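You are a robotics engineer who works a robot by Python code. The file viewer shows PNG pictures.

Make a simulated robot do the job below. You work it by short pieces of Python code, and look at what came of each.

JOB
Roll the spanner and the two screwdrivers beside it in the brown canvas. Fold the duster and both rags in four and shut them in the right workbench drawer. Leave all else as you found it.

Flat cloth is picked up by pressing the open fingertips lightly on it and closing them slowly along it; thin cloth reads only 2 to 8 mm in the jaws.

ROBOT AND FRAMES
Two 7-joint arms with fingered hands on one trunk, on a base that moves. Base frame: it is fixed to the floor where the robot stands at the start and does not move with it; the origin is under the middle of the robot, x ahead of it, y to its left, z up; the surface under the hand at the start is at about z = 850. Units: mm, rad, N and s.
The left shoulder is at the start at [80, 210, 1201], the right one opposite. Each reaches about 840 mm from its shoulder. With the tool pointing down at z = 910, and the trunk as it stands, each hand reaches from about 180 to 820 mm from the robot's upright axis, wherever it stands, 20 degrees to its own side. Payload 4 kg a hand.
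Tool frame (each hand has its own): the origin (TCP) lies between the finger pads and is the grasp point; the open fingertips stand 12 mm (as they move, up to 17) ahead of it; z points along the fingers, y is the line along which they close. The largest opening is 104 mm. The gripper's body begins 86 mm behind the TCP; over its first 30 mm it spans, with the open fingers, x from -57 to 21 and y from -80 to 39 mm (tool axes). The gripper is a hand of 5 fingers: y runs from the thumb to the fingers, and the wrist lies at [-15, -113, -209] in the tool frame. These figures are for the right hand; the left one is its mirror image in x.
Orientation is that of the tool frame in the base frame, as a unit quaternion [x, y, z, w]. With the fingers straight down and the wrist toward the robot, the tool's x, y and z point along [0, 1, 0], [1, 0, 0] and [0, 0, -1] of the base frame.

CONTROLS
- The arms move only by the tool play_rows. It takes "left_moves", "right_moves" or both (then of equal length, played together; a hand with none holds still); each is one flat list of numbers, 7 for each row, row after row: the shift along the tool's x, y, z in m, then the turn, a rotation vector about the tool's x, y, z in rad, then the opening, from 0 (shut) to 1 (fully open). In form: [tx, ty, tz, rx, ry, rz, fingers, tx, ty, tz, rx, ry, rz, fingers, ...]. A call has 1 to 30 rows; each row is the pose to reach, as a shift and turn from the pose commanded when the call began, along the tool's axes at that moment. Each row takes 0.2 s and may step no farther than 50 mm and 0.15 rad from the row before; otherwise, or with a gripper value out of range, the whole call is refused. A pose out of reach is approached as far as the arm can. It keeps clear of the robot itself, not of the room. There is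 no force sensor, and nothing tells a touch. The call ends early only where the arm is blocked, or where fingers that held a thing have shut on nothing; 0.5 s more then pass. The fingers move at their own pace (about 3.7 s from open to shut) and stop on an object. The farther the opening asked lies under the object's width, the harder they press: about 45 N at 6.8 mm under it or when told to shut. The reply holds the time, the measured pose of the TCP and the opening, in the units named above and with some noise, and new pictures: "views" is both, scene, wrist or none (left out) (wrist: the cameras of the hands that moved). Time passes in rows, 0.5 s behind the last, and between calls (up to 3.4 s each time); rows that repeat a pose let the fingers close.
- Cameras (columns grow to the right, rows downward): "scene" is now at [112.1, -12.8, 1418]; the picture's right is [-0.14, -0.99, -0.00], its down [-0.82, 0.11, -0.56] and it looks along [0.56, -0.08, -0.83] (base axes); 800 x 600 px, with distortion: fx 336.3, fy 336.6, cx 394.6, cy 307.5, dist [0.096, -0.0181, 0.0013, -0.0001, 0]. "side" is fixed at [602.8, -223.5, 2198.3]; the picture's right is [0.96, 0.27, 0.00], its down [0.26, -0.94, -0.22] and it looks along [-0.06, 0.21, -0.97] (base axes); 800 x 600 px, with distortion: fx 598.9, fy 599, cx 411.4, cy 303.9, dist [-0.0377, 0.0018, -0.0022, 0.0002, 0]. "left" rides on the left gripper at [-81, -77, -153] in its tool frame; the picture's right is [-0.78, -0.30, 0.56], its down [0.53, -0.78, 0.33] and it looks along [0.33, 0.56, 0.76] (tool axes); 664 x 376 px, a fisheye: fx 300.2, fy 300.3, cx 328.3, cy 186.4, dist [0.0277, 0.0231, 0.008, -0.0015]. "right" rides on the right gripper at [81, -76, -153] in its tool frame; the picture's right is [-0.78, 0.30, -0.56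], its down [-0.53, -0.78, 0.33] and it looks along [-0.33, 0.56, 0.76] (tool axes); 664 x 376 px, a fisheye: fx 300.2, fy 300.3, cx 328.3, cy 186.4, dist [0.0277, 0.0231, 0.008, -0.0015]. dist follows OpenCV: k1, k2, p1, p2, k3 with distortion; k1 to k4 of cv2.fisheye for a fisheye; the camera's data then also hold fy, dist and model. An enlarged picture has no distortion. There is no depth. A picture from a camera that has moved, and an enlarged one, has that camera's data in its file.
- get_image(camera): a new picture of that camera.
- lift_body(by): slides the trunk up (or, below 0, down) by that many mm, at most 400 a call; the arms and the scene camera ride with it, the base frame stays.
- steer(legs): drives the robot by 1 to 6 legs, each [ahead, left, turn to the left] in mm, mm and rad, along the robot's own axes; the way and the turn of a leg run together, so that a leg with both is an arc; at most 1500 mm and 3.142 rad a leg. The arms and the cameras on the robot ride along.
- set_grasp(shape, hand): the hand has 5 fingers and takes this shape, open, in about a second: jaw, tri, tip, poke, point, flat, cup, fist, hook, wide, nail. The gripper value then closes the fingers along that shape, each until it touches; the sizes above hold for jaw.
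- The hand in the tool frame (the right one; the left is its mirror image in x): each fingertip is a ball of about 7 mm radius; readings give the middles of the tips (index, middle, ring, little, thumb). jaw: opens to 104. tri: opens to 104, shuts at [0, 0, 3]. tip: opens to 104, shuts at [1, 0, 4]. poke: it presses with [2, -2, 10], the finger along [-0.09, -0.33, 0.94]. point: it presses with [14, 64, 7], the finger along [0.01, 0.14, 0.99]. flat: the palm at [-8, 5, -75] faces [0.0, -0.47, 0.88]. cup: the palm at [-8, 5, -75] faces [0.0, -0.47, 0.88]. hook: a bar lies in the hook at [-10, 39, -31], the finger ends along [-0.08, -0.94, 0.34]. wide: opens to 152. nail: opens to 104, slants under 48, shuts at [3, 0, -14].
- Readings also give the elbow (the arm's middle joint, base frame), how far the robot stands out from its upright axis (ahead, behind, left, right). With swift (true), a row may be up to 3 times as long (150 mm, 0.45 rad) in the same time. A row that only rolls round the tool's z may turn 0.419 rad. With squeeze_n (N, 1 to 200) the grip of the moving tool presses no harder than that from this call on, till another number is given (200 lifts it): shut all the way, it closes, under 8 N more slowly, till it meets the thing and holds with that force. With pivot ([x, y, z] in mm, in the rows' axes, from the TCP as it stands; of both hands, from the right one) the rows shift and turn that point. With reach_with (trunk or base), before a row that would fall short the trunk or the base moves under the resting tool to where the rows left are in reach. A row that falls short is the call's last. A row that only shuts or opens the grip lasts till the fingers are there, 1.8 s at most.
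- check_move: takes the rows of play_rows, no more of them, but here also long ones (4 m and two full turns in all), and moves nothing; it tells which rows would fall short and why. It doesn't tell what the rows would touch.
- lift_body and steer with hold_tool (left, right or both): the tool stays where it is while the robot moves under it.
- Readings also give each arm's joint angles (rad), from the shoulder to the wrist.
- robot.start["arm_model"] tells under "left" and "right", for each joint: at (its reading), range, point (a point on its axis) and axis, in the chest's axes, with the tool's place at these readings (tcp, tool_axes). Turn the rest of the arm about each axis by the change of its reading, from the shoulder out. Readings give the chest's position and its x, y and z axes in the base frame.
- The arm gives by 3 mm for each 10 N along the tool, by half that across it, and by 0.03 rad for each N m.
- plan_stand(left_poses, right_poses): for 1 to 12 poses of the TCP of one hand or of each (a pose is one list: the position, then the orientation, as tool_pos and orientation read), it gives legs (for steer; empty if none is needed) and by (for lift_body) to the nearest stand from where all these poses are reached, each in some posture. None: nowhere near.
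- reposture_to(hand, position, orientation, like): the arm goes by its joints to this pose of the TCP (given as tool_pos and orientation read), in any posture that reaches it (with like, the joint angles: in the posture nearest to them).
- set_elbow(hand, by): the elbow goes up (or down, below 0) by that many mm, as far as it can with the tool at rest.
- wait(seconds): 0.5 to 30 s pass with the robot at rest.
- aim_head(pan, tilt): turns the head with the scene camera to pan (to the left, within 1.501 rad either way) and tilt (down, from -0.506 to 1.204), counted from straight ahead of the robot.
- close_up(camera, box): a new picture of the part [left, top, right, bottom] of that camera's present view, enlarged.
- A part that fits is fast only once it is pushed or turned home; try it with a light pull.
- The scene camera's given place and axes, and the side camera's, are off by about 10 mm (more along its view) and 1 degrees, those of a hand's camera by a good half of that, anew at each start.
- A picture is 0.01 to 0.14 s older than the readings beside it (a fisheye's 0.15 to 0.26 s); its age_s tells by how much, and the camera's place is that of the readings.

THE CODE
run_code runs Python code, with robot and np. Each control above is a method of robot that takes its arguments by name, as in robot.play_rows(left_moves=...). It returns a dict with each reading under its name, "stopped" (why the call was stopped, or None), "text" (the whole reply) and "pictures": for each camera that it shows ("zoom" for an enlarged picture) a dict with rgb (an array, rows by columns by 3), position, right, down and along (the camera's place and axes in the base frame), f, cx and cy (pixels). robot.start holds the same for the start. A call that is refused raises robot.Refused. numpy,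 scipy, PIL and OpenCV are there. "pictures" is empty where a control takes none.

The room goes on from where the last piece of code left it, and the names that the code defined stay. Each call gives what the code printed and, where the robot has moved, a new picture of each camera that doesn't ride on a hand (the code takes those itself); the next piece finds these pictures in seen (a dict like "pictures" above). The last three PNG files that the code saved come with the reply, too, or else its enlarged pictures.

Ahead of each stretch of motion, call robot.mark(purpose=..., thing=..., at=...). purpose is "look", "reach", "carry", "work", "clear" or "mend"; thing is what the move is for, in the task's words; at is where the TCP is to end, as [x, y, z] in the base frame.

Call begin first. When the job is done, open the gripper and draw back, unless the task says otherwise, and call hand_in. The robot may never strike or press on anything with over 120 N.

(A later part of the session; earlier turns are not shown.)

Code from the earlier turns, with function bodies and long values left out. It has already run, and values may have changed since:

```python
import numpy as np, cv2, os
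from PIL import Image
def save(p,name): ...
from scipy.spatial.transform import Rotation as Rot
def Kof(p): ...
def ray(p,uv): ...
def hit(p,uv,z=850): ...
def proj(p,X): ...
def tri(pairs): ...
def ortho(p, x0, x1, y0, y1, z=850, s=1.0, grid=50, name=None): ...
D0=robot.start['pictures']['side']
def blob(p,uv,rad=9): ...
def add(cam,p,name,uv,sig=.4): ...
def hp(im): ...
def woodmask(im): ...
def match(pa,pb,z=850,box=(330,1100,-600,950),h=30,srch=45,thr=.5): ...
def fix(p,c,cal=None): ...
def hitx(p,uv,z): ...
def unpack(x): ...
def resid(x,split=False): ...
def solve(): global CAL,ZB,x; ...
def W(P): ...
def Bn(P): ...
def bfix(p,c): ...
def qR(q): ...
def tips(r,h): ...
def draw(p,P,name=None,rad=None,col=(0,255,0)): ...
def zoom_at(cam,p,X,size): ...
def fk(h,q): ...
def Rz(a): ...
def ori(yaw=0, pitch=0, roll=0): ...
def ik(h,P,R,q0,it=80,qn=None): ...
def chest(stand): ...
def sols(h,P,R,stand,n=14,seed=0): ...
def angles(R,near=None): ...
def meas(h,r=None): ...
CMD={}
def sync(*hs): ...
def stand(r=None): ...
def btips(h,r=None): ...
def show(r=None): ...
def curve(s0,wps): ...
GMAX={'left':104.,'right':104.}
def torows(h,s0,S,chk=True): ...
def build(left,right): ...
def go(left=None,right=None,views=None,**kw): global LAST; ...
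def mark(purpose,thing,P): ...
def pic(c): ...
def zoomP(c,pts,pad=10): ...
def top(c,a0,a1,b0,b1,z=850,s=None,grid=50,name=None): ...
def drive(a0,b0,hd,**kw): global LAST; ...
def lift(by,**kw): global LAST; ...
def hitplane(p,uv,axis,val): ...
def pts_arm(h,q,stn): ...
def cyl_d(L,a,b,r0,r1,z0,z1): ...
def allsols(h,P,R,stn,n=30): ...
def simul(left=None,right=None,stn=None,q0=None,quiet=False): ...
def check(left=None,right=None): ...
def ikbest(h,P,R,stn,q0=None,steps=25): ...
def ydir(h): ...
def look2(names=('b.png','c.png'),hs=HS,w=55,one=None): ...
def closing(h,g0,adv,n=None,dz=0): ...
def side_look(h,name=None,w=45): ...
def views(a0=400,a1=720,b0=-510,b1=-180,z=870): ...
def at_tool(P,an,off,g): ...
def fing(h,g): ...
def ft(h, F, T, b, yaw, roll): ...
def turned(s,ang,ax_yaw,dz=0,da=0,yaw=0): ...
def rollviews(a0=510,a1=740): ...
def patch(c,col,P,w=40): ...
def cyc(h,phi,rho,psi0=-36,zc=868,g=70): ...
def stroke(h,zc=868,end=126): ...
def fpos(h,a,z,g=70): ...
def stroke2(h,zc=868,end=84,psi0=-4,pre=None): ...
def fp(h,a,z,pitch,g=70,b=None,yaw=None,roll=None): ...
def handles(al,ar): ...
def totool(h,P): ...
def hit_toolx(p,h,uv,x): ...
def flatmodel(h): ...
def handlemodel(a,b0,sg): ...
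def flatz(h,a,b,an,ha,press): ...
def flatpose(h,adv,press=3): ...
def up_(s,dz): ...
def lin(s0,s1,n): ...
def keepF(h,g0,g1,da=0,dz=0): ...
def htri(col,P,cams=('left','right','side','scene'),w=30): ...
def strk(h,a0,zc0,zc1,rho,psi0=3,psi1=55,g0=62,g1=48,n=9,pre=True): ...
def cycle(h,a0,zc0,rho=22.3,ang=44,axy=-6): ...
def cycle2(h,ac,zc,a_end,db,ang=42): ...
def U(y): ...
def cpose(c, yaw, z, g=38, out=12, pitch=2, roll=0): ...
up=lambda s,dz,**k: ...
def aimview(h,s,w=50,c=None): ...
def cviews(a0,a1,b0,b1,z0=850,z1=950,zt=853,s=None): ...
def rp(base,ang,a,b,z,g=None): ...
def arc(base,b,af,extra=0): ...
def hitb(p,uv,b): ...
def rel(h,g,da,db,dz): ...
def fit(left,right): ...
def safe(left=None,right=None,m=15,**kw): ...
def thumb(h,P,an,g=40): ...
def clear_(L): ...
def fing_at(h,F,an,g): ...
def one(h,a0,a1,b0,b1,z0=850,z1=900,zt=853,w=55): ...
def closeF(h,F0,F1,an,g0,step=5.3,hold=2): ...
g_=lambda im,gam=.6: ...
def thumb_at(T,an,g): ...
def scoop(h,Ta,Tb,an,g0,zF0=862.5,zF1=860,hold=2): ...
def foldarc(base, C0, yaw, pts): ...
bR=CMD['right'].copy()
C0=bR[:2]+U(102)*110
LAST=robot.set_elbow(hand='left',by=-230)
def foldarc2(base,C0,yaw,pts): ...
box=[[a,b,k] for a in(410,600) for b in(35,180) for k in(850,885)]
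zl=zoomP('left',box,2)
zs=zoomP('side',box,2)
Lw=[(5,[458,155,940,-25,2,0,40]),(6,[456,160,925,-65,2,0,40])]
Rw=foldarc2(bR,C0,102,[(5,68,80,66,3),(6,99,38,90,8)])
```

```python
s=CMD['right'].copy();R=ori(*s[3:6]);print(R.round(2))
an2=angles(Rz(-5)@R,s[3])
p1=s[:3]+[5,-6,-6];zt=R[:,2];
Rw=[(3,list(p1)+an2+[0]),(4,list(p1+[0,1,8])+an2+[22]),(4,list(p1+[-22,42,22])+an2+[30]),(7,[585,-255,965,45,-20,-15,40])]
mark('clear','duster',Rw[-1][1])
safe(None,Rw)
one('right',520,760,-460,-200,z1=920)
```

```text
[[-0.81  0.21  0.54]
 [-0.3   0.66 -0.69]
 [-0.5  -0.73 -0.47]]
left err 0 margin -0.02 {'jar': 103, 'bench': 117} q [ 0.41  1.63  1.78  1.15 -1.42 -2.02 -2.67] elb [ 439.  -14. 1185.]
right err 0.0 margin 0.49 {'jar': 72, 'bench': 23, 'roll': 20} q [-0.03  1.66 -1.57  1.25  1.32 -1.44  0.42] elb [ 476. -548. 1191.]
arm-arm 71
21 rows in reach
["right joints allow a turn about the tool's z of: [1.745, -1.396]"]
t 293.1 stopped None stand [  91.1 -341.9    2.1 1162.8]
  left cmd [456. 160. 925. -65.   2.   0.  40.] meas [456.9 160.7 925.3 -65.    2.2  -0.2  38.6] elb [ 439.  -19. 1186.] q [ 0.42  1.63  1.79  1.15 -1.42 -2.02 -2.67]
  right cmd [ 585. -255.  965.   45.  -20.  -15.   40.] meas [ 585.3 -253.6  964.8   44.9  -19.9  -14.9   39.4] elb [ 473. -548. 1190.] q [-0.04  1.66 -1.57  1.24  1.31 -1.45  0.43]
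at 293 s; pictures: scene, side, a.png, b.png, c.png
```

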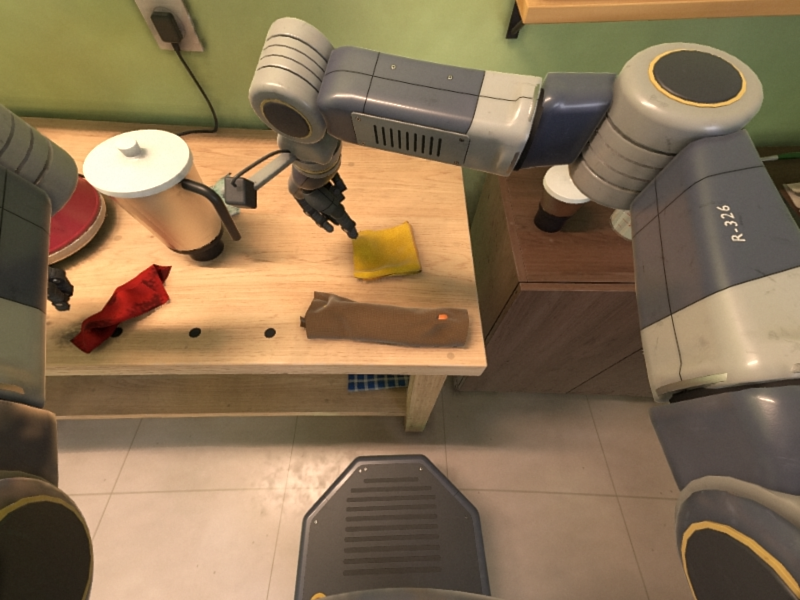

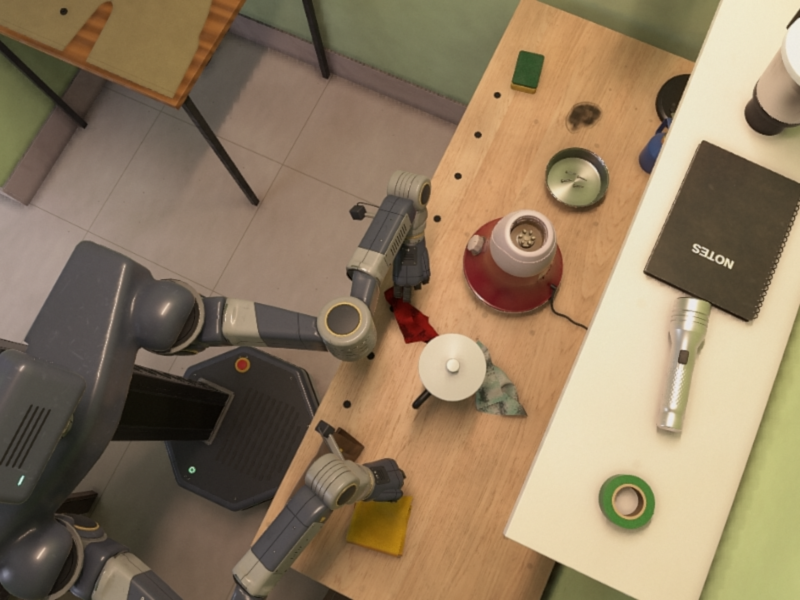

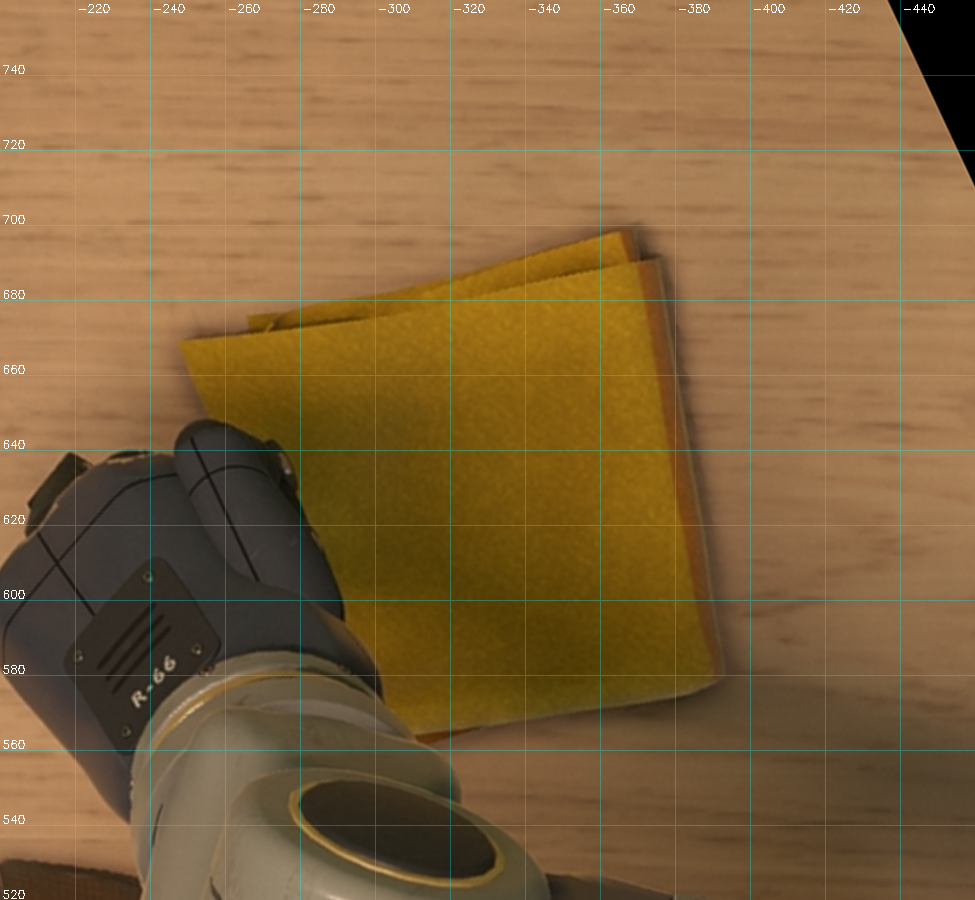

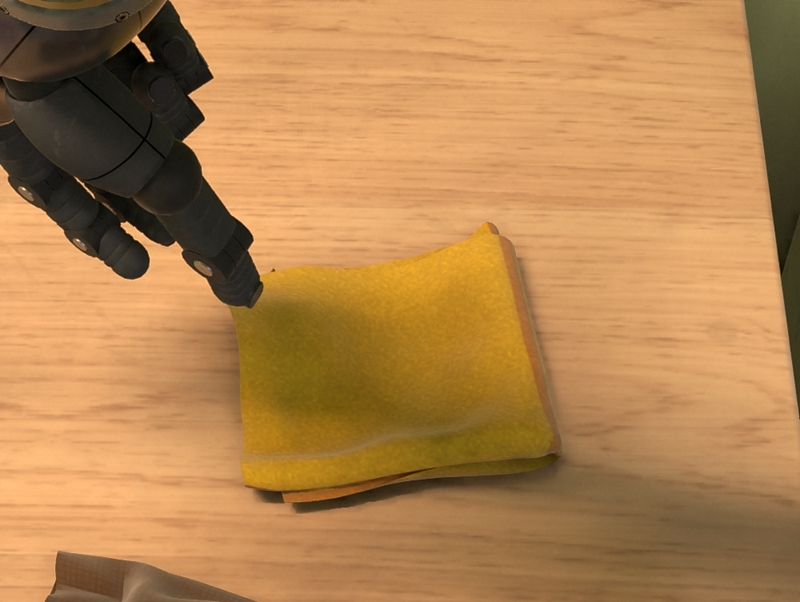

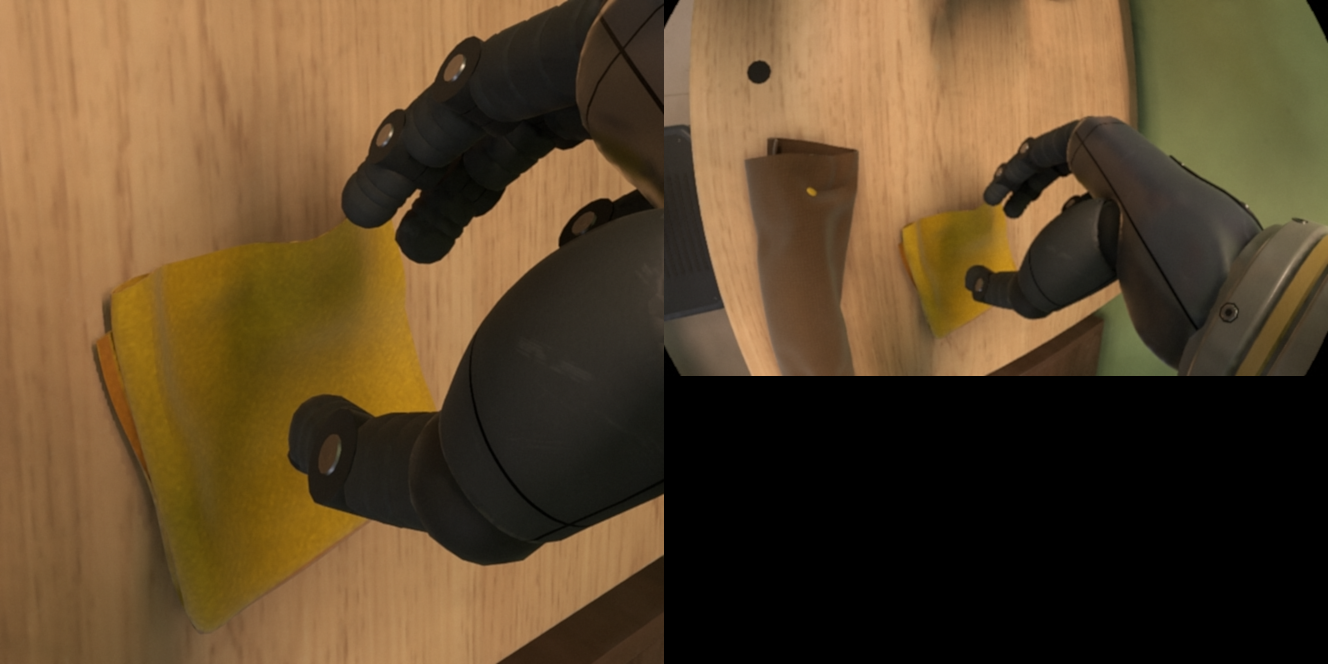

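```python
print(LAST['text'])
p=pic('side');zz=bfix(robot.close_up(camera='side',box=[0,230,400,560])['pictures']['zoom'],'side');Image.fromarray(g_(zz['rgb'],.6)).save('a.png')
for nm in('S0','s0','d0'):
    v=globals()[nm];print(nm,type(v),list(v.keys()) if isinstance(v,dict) else np.shape(v))
Image.fromarray(robot.start['pictures']['scene']['rgb']).save('b.png')
Image.fromarray(np.hstack([robot.start['pictures'][c]['rgb'] for c in('left','right')])).save('c.png') if 'left' in robot.start['pictures'] else None
```

```text
t: 293.1
left_tool_pos: [476.2, 88.2, 925.3]
left_orientation: [0.99, 0.14, 0.001, 0.019]
left_grip_width: 38.6
left_shape: tri
left_fingertips: [[-8.9, 26.6, 4.1], [7.8, 26.6, 4.3], [24.9, -6.7, -54.6], [35.2, -8.0, -62.7], [0.2, -28.0, 3.4]]
left_joint angles: [0.415, 1.634, 1.787, 1.15, -1.424, -2.021, -2.67]
left_elbow: [431.0, -87.0, 1186.0]
right_tool_pos: [539.1, -341.0, 964.8]
right_orientation: [0.423, 0.88, -0.211, 0.036]
right_grip_width: 39.4
right_shape: tri
right_fingertips: [[8.5, 27.0, 4.3], [-8.6, 27.1, 3.9], [-25.0, -7.2, -55.6], [-37.5, -8.4, -62.0], [0.7, -27.8, 2.8]]
right_joint angles: [-0.042, 1.662, -1.566, 1.244, 1.314, -1.447, 0.428]
right_elbow: [383.0, -615.0, 1190.0]
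right joints allow a turn about the tool's z of: [1.745, -1.396]
trunk travel left (down, up): [-538.0, 302.0]
robot x, y, heading: [31.7, -349.3, -0.118]
stands out: [570.0, 270.0, 660.0, 280.0]
chest position: [37.2, -351.9, 1162.8]
chest axes: [[0.9924, -0.1226, -0.0031], [0.1226, 0.9925, -0.0013], [0.0032, 0.0009, 1.0]]
head pan, tilt: [-0.002, 1.051]
S0 <class 'dict'> ['position', 'right', 'down', 'along', 'f', 'cx', 'cy', 'fy', 'dist', 'model', 'age_s', 'rgb']
s0 <class 'dict'> ['position', 'right', 'down', 'along', 'f', 'cx', 'cy', 'fy', 'dist', 'model', 'age_s', 'rgb']
d0 <class 'dict'> ['position', 'right', 'down', 'along', 'f', 'cx', 'cy', 'fy', 'dist', 'model', 'age_s', 'rgb']
at 293 s; pictures: a.png, b.png, c.png
```

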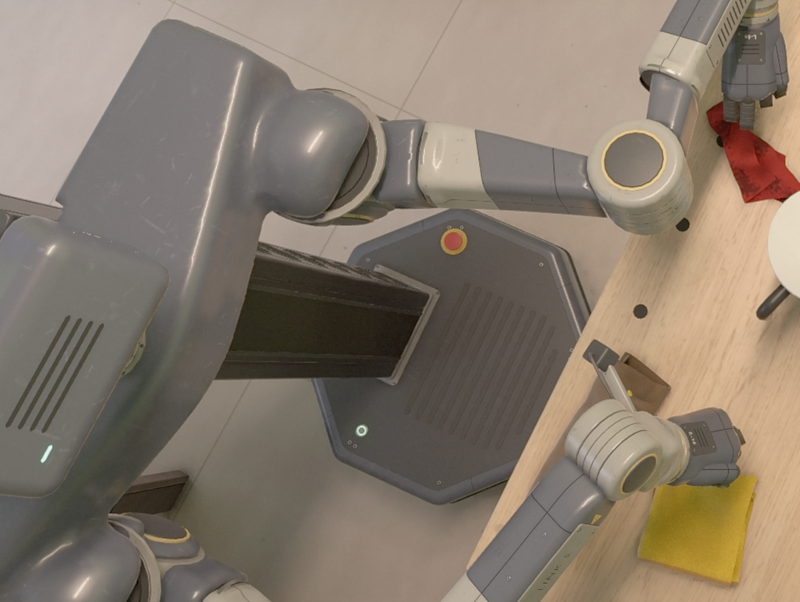

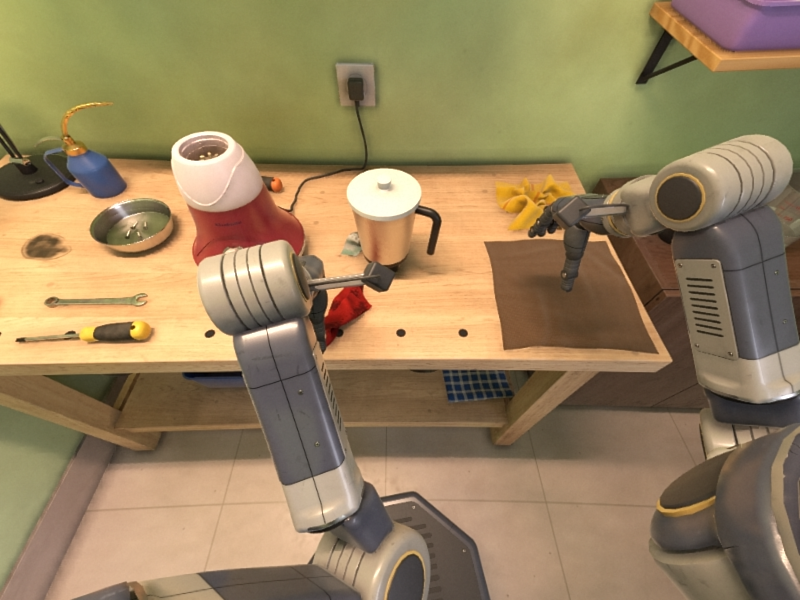

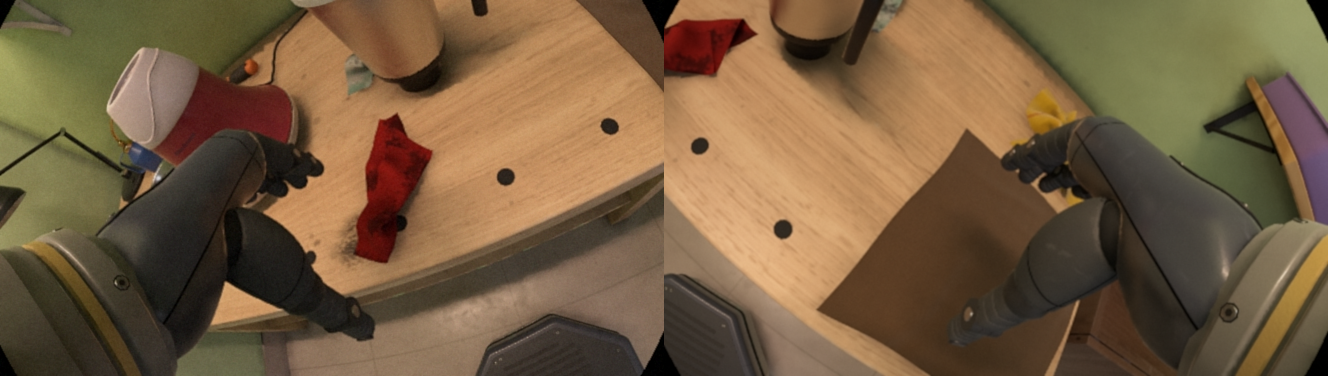

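```python
st=stand()
P=[300,-80,800];an=(-10,50,0)
for x in sols('left',P,ori(*an),st,n=30)[::3]:
    L=pts_arm('left',x[1],st);print(' ',x[0],x[1],x[2],x[3],{k:int(v) for k,v in clear_(L).items() if v<80})
Lw=[(5,[380,140,950,-45,15,0,40]),(5,[300,60,900,-25,35,0,40]),(5,[300,-80,800,-10,50,0,40])]
Lw,r_=fit(Lw,None);simul(Lw,None);check(Lw,None)
```

```text
0.4 [ 0.84 -0.75  0.52  1.8   1.89 -1.59 -2.  ] [  30. -302.  956.] [ 73. -25. 848.] {}
  0.17 [ 0.32 -0.98  0.5   1.8   2.3  -1.2  -2.23] [ -78. -228. 1010.] [ 73. -25. 848.] {}
  0.11 [ 0.19 -1.04  0.47  1.8  -0.71  1.11  0.81] [ -97. -197. 1025.] [ 73. -25. 848.] {}
left err 0.553 margin 0.05 {'jar': 106, 'bench': 24} q [ 0.76  1.35  2.52  1.77 -1.14 -1.96 -2.95] elb [ 377.   76. 1114.]
right err 0 margin 0.5 {'jar': 98} q [-0.04  1.66 -1.57  1.24  1.31 -1.45  0.43] elb [ 476. -544. 1191.]
arm-arm 125
15 rows left hand would fall short: row 6, 7, 8, 9, 10, 11, 12, 13, 14, 15 (row 6: the arm would meet the robot's body; short by 16.0 mm and 0.07 rad; another posture of the arm reaches the last pose; with reach_with the robot looks for a place from which the rows are in reach)
left fingertips at the last pose, as now bent (base frame): [[301.0, -140.0, 819.0], [306.0, -124.0, 819.0], [248.0, -86.0, 831.0], [246.0, -74.0, 834.0], [270.0, -120.0, 777.0]]
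at 293 s; pictures: scene, side
```

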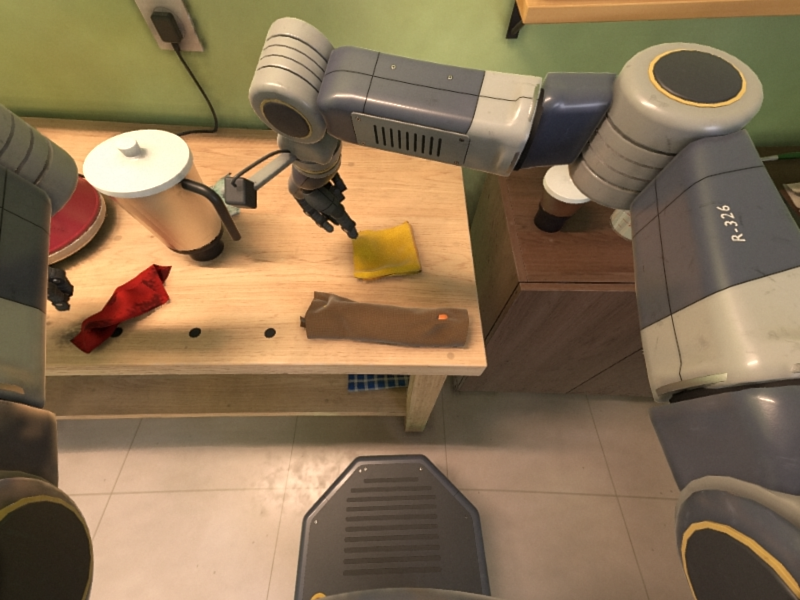

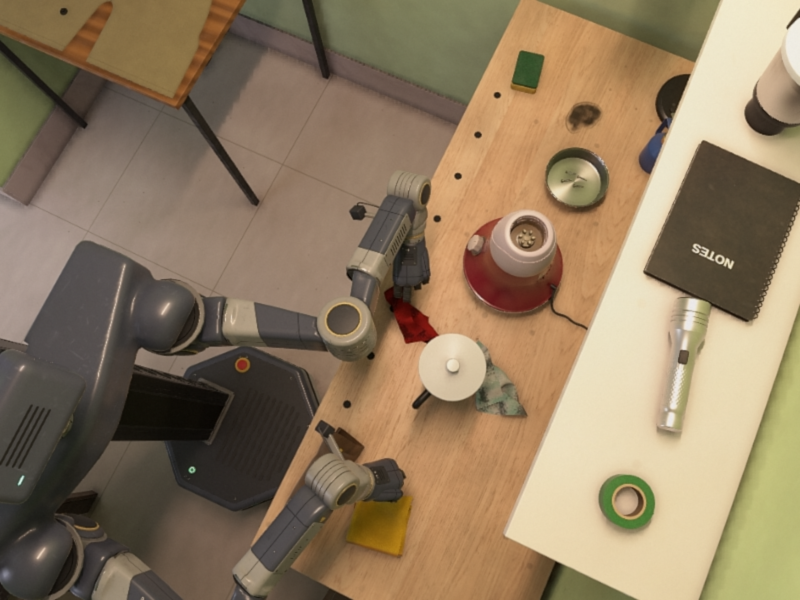

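```python
p=pic('side');print(hit(p,(95,496),0),hit(p,(75,505),0))
ortho(bfix(D0,'side') if False else D0,-700,500,-1000,500,z=0,s=.65,grid=100,name='a.png') if False else None
try:
    print(D0['position'],p['position'])
except Exception as e: print(e)
ortho(p,-700,500,-1000,500,z=0,s=.65,grid=100,name='a.png')
q=dict(p);q['rgb']=robot.start['pictures']['side']['rgb'];ortho(q,-700,500,-1000,500,z=0,s=.65,grid=100,name='b.png');save(q,'c.png')
```

```text
[[-331.2 -807.5    0. ]] [[-381.2 -866.2    0. ]]
[ 602.8 -223.5 2198.3] [ 628.75 -132.11 2189.43]
at 293 s; pictures: a.png, b.png, c.png
```

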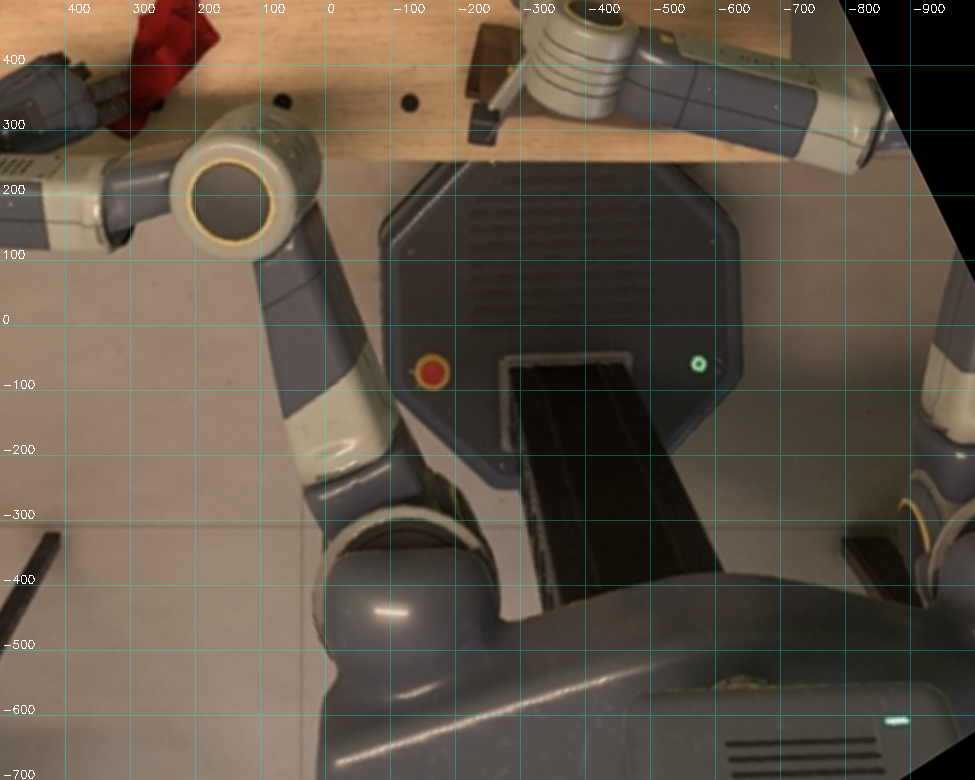

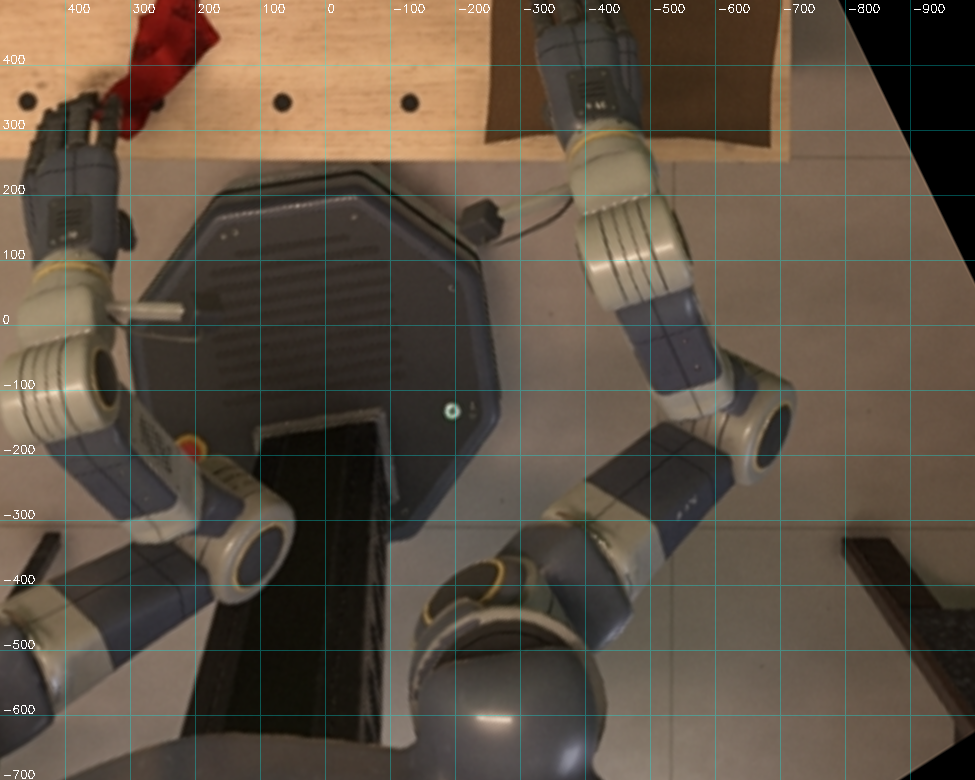

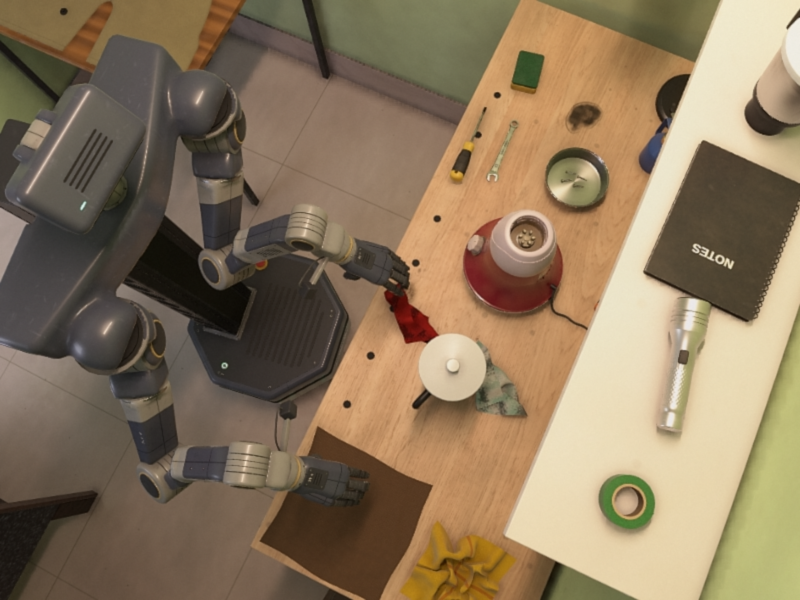

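```python
mark('reach','right workbench drawer',[206,205,925])
drive(-160,-305,0)
zz=zoomP('scene',[[a,b,k] for a in(400,470) for b in(-500,500) for k in(600,860)],2);Image.fromarray(g_(zz['rgb'],.7)).save('a.png')
Image.fromarray(np.hstack([pic('left')['rgb'],pic('right')['rgb']])).save('b.png')
```

```text
t 295.4 stopped None stand [-168.1 -304.2    0.3 1162.8]
  left cmd [213.1 186.3 925.7 -66.9   2.2  -0.2  40. ] meas [213.1 186.3 925.7 -66.9   2.2  -0.2  38.6] elb [ 191.    7. 1186.] q [ 0.42  1.63  1.79  1.15 -1.42 -2.02 -2.67]
  right cmd [ 328.5 -231.7  965.5   43.   -20.   -15.    40. ] meas [ 328.5 -231.7  965.5   43.   -20.   -15.    39.4] elb [ 209. -523. 1190.] q [-0.04  1.66 -1.57  1.24  1.31 -1.45  0.43]
90.0]
trunk travel left (down, up): [-538.0, 302.0]
robot x, y, heading: [-215.8, -274.9, -0.149]
stands out: [560.0, 270.0, 660.0, 280.0]
chest position: [-213.1, -274.6, 1162.8]
chest axes: [[0.988, -0.1544, -0.0021], [0.1544, 0.988, -0.0016], [0.0023, 0.0012, 1.0]]
head pan, tilt: [-0.002, 1.051]
at 295 s; pictures: scene, side, a.png, b.png
```

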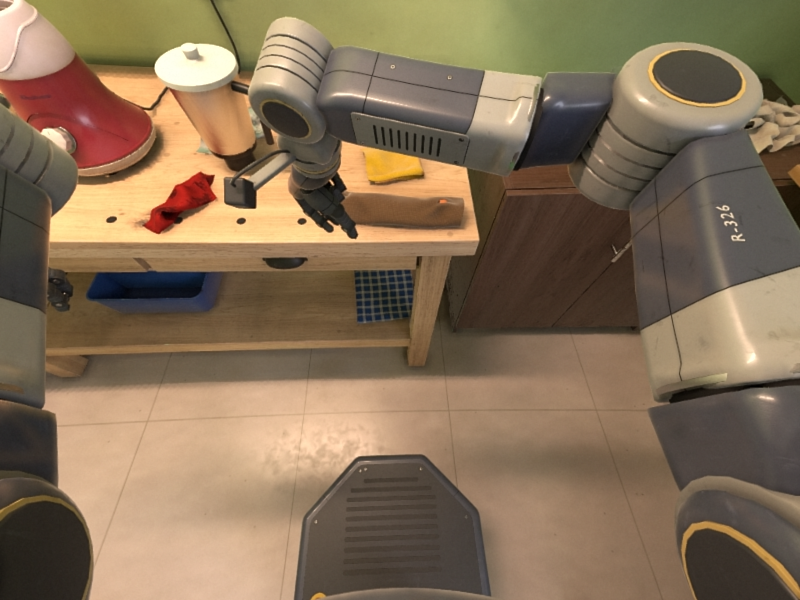

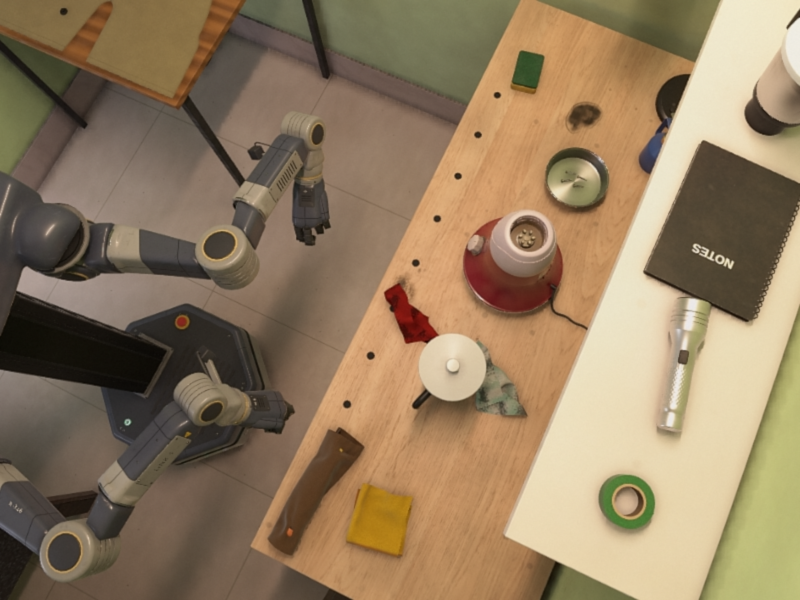

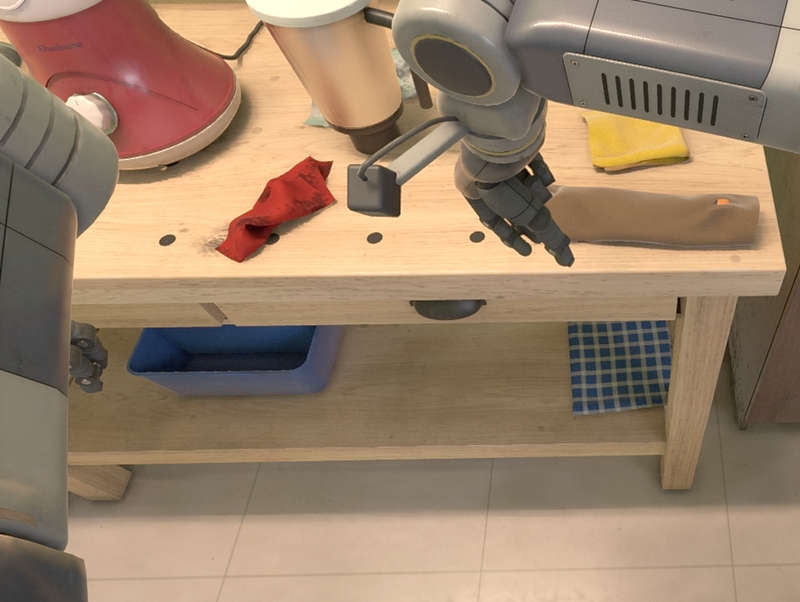

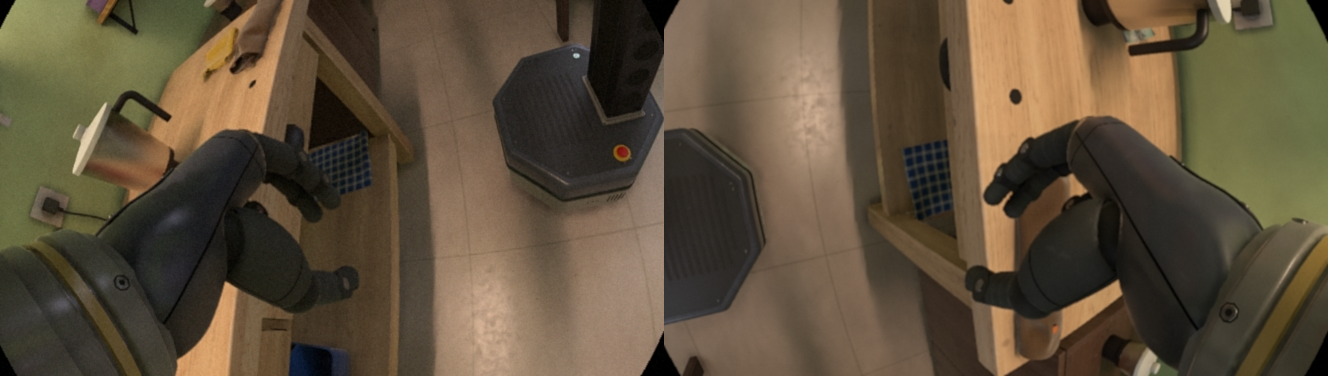

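```python
zs=bfix(robot.close_up(camera='scene',box=[245,235,325,290])['pictures']['zoom'],'scene')
zf=bfix(robot.close_up(camera='scene',box=[110,215,470,300])['pictures']['zoom'],'scene')
zr=bfix(robot.close_up(camera='right',box=[235,15,335,115])['pictures']['zoom'],'right')
zl=bfix(robot.close_up(camera='left',box=[245,90,335,180])['pictures']['zoom'],'left')
zl2=bfix(robot.close_up(camera='left',box=[225,285,315,375])['pictures']['zoom'],'left')
zl3=bfix(robot.close_up(camera='left',box=[260,5,360,105])['pictures']['zoom'],'left')
Image.fromarray(np.hstack([g_(zs['rgb'],.6),g_(zf['rgb'],.7)])).save('a.png')
Image.fromarray(np.hstack([g_(zr['rgb'],.6),g_(zl['rgb'],.6)])).save('b.png')
Image.fromarray(np.hstack([g_(zl2['rgb'],.6),g_(zl3['rgb'],.6)])).save('c.png')
print(zs['position'],zr['position'],zl['position'])
```

```text
[ -51.94 -303.91 1369.61] [ 227.16 -171.69 1106.01] [ 104.38  234.26 1080.66]
at 295 s; pictures: a.png, b.png, c.png
```

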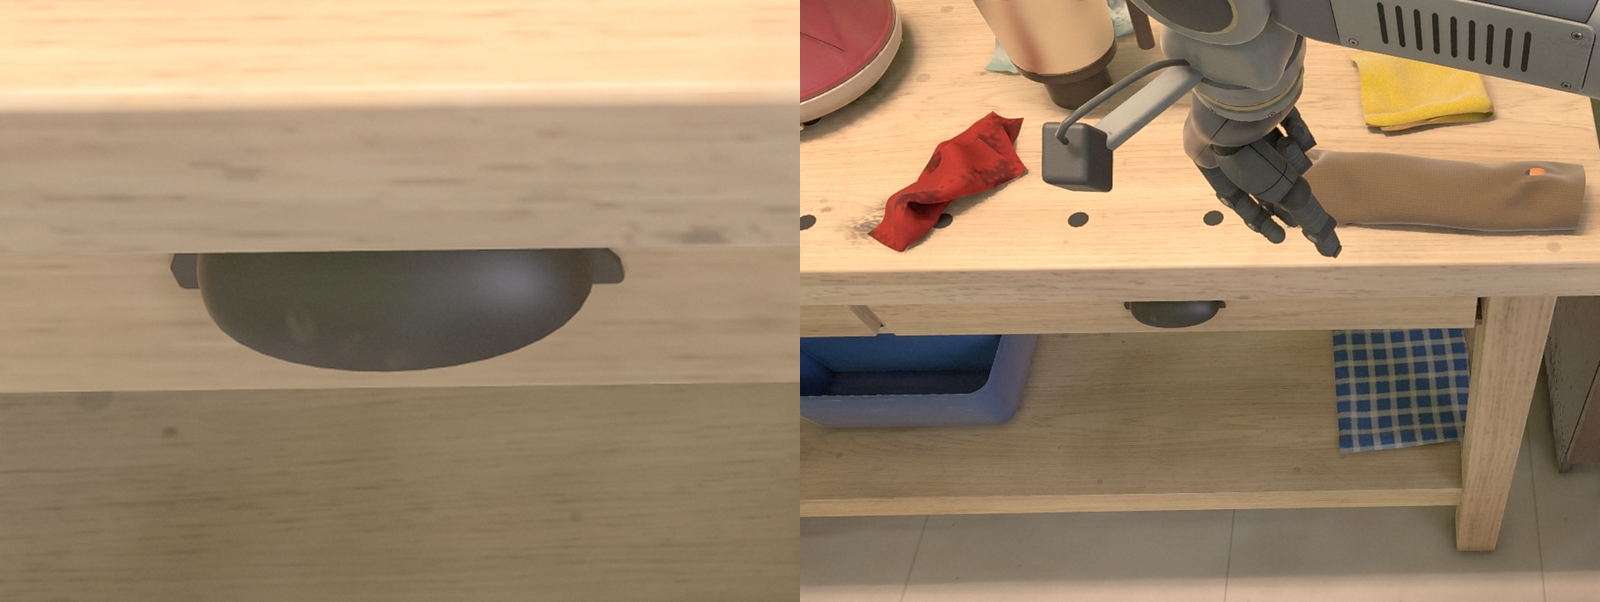

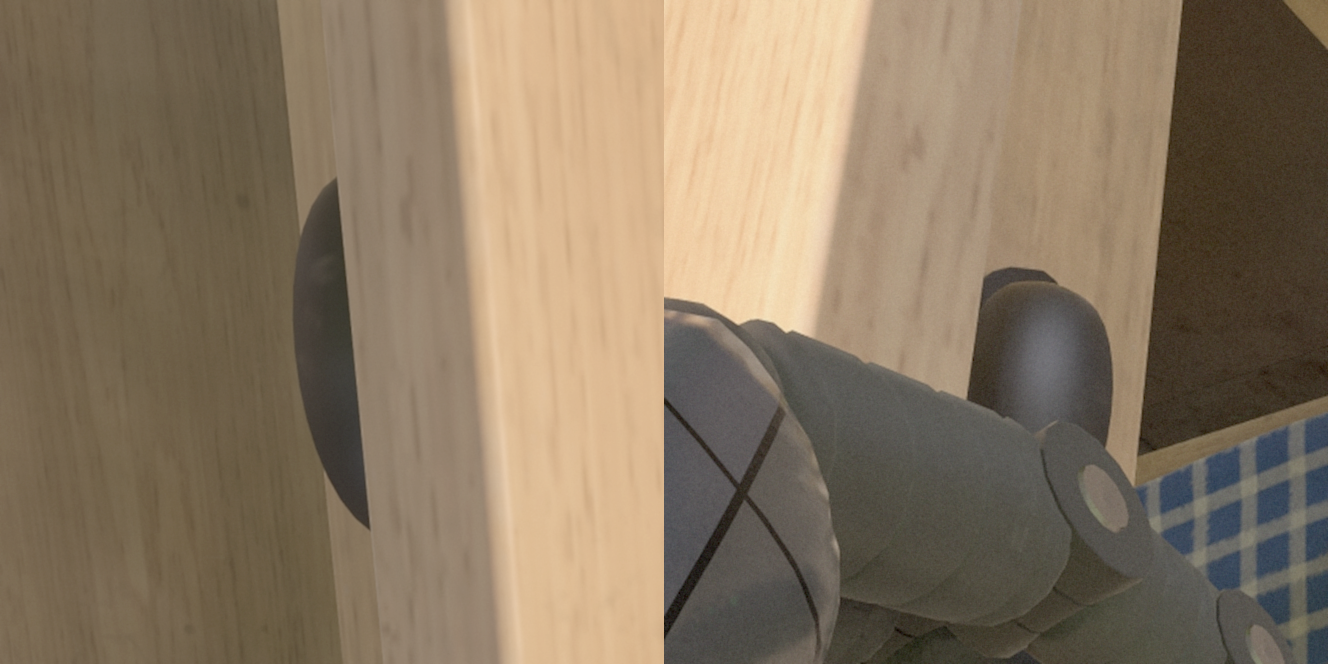

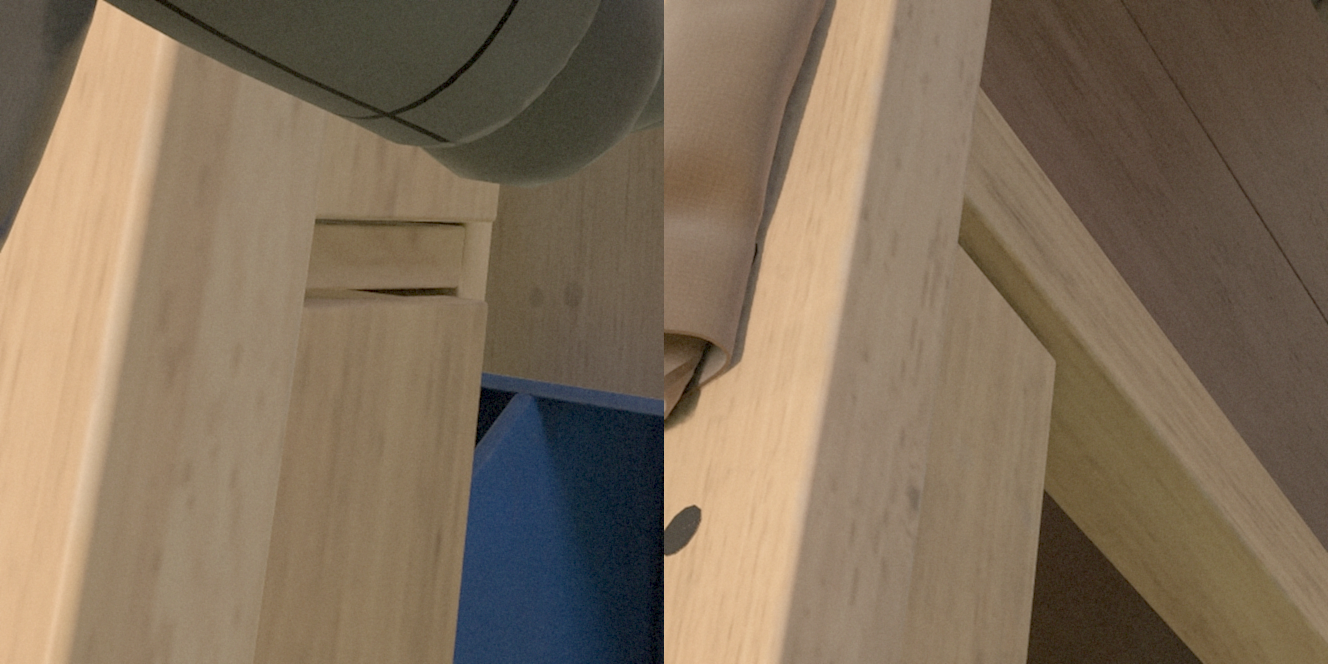

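```python
def hita(p,uv,a):
    d=ray(p,uv)[0];o=np.array(p['position']);return (o+d*(a-o[0])/d[0]).round(1)
print('drawer lower right',tri([(zf,(675,328)),(zl3,(391,362))]))
print('drawer lower left',tri([(zf,(95,335)),(zl2,(496,220))]))
print('top lower edge',hita(zs,(400,250),400),hita(zr,(348,332),400),hita(zl,(320,280),400),'upper',hita(zs,(400,103),400))
# edge lines by two views in the a-z plane
def line2(p,uv,q,uw):
    d1=ray(p,uv)[0][[0,2]];d2=ray(q,uw)[0][[0,2]];o1=np.array(p['position'])[[0,2]];o2=np.array(q['position'])[[0,2]]
    t=np.linalg.solve(np.array([d1,-d2]).T,o2-o1);return (o1+d1*t[0]).round(1)
print('front bottom edge',line2(zs,(400,387),zr,(305,332)),line2(zl,(495,240),zr,(305,332)))
print('pull nose',line2(zs,(390,371),zr,(293,320)),line2(zl,(448,390),zr,(293,320)))
for a in(440,445,450):print(a,hita(zs,(183,288),a),hita(zs,(612,283),a),hita(zs,(198,265),a-4),hita(zs,(594,265),a-4),hita(zl,(350,267),a),hita(zl,(322,280),a),hita(zl,(390,280),a))
```

```text
drawer lower right (array([ 454.3, -378.2,  674.4]), [0.3, 0.3])
drawer lower left (array([455.7, 248.6, 676.1]), [0.4, 0.4])
top lower edge [400.  -92.  798.8] [400.  -80.3 796.7] [400.  -49.5 798.1] upper [ 400.  -104.2  844.6]
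front bottom edge [451.1 681.2] [454.4 674.9]
pull nose [428.3 718.5] [428.3 718.5]
440 [440.  -20.6 735.7] [ 440.  -117.9  735. ] [436.  -28.9 749.1] [ 436.  -116.8  746.9] [440.  -98.6 749.6] [440.  -88.4 759.2] [ 440.  -104.2  733.8]
445 [445.  -17.8 729.3] [ 445.  -116.   728.6] [441.  -26.1 742.8] [ 441.  -114.9  740.5] [ 445.  -103.5  744.7] [445.  -93.2 754.4] [ 445.  -109.2  728.7]
450 [450.  -14.9 722.8] [ 450.  -114.1  722.1] [446.  -23.3 736.4] [ 446.  -113.   734.1] [ 450.  -108.5  739.8] [450.  -98.  749.6] [ 450.  -114.3  723.5]
at 295 s; pictures: none, as the robot has not moved
```

```python
def Rup(tilt=0,yaw=0):
    # palm-up: z forward (tilt>0: z points up), y down
    R=np.array([[0,0,1.],[-1,0,0],[0,-1,0]])
    return Rz(yaw)@Rot.from_rotvec(np.radians(-tilt)*np.array([0,1.,0])).as_matrix()@R
print(Rup(10).round(2),np.linalg.det(Rup()))
st=stand()
for P in([340,-75,720],[450,-75,750],[190,-75,750]):
    print(P)
    for x in sols('left',P,Rup(0),st,n=30)[::4]:
        L=pts_arm('left',x[1],st);print(' ',x[0],x[1],x[2],x[3])
print(GMAX)
```

```text
[[ 0.    0.17  0.98]
 [-1.    0.    0.  ]
 [ 0.   -0.98  0.17]] 1.0
[340, -75, 720]
  0.57 [-1.29 -0.39  0.87  1.56 -0.34 -0.52 -2.33] [-141.   25.  890.] [131. -90. 833.]
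  0.38 [-1.49 -0.5   0.91  1.56 -0.41 -0.57 -2.09] [-121.   59.  904.] [131. -90. 833.]
  0.21 [-1.65 -0.61  0.91  1.56 -0.45 -0.63 -1.86] [-93.  90. 923.] [131. -90. 833.]
  0.17 [-1.55  0.55  2.23  1.56 -2.7   0.61 -1.2 ] [-103. -261.  914.] [131. -90. 833.]
  0.14 [-0.97  1.    2.43  1.56  0.43 -0.88  1.14] [  47. -314. 1015.] [131. -90. 833.]
  0.07 [-0.85  1.09  2.5   1.56  0.39 -0.93  0.99] [  80. -305. 1038.] [131. -90. 833.]
  0.05 [-1.82 -0.73  0.87  1.56 -0.48 -0.7  -1.63] [-56. 116. 948.] [131. -90. 833.]
[450, -75, 750]
  0.63 [-0.89  0.88  1.94  1.33  0.14 -0.66  1.69] [  45. -287.  979.] [241. -90. 863.]
  0.31 [-0.7   1.16  2.26  1.33  0.13 -0.7   1.17] [ 115. -283. 1056.] [241. -90. 863.]
  0.06 [ 0.59  0.21 -0.72  1.33 -0.02 -0.58 -2.94] [-58. -54. 866.] [241. -90. 863.]
  0.05 [ 0.56  0.21 -0.69  1.33 -0.02 -0.58 -2.95] [-58. -56. 866.] [241. -90. 863.]
  0.05 [ 0.56  0.21 -0.69  1.33 -0.02 -0.58 -2.95] [-58. -56. 866.] [241. -90. 863.]
  0.05 [ 0.56  0.21 -0.69  1.33 -0.02 -0.58 -2.95] [-58. -56. 866.] [241. -90. 863.]
[190, -75, 750]
  0.36 [-0.8  -0.79  0.21  1.93 -0.83 -0.54 -1.85] [-254.   67.  966.] [-19. -90. 863.]
  0.25 [-1.35 -0.9   0.28  1.93 -0.87 -0.87 -1.42] [-153.  147.  991.] [-19. -90. 863.]
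  0.05 [-1.82 -1.01  0.28  1.93 -0.76 -1.16 -1.09] [ -34.  166. 1020.] [-19. -90. 863.]
{'left': 104.0, 'right': 104.0}
at 295 s; pictures: none, as the robot has not moved
```

```python
Rw=[(9,[330,-430,950,66,15,0,62])]
mark('reach','duster',Rw[-1][1])
safe(None,Rw)
mark('reach','right workbench drawer',[440,-75,745])
LAST=robot.set_grasp(shape='hook',hand='left');CMD['left'][6]=104
print(LAST['text'][:420])
T=btips('left');z=zoomP('left',[T.mean(0)+[i,j,k] for i in(-70,70) for j in(-70,70) for k in(-50,50)],2);save(z,'a.png')
z=zoomP('side',[T.mean(0)+[i,j,k] for i in(-110,110) for j in(-110,110) for k in(-50,50)],2);save(z,'b.png')
```

```text
left err 0 margin -0.01 {} q [ 0.42  1.63  1.79  1.15 -1.42 -2.02 -2.67] elb [ 189.   12. 1186.]
right err 0.0 margin 0.52 {'roll': 117} q [ 1.02  1.22 -1.39  1.66  1.76 -1.02 -0.68] elb [  42. -761. 1057.]
arm-arm 135
9 rows in reach
["right joints allow a turn about the tool's z of: [3.142, -2.618]"]
t 297.5 stopped None stand [-167.6 -305.8    0.3 1163.1]
  left cmd [213.1 186.3 925.7 -66.9   2.2  -0.2  40. ] meas [214.2 185.4 925.9 -66.9   2.1  -0.1  38.6] elb [ 191.    8. 1186.] q [ 0.42  1.63  1.79  1.15 -1.42 -2.02 -2.67]
  right cmd [ 330. -430.  950.   66.   15.   -0.   62.] meas [ 330.7 -431.4  950.2   65.9   15.3    0.1   61. ] elb [  40. -762. 1051.] q [ 1.01  1.2  -1.37  1.66  1.74 -1.03 -0.67]
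t: 299.1
left_tool_pos: [240.2, 150.2, 925.8]
left_orientation: [0.992, 0.124, 0.001, 0.018]
left_grip_width: 40.0
left_shape: hook
left_fingertips: [[-8.5, 34.9, -14.7], [11.1, 39.2, -8.6], [28.4, 32.3, -15.3], [48.7, 24.0, -28.6], [-49.1, 48.2, -42.1]]
left_joint angles: [0.417, 1.632, 1.787, 1.148, -1.424, -2.021, -2.67]
left_elbow: [190.0, -22.0, 1186.0]
right_tool_pos: [260.2, -476.9, 950.1]
right_orientation: [
at 299 s; pictures: scene, side, a.png, b.png
```

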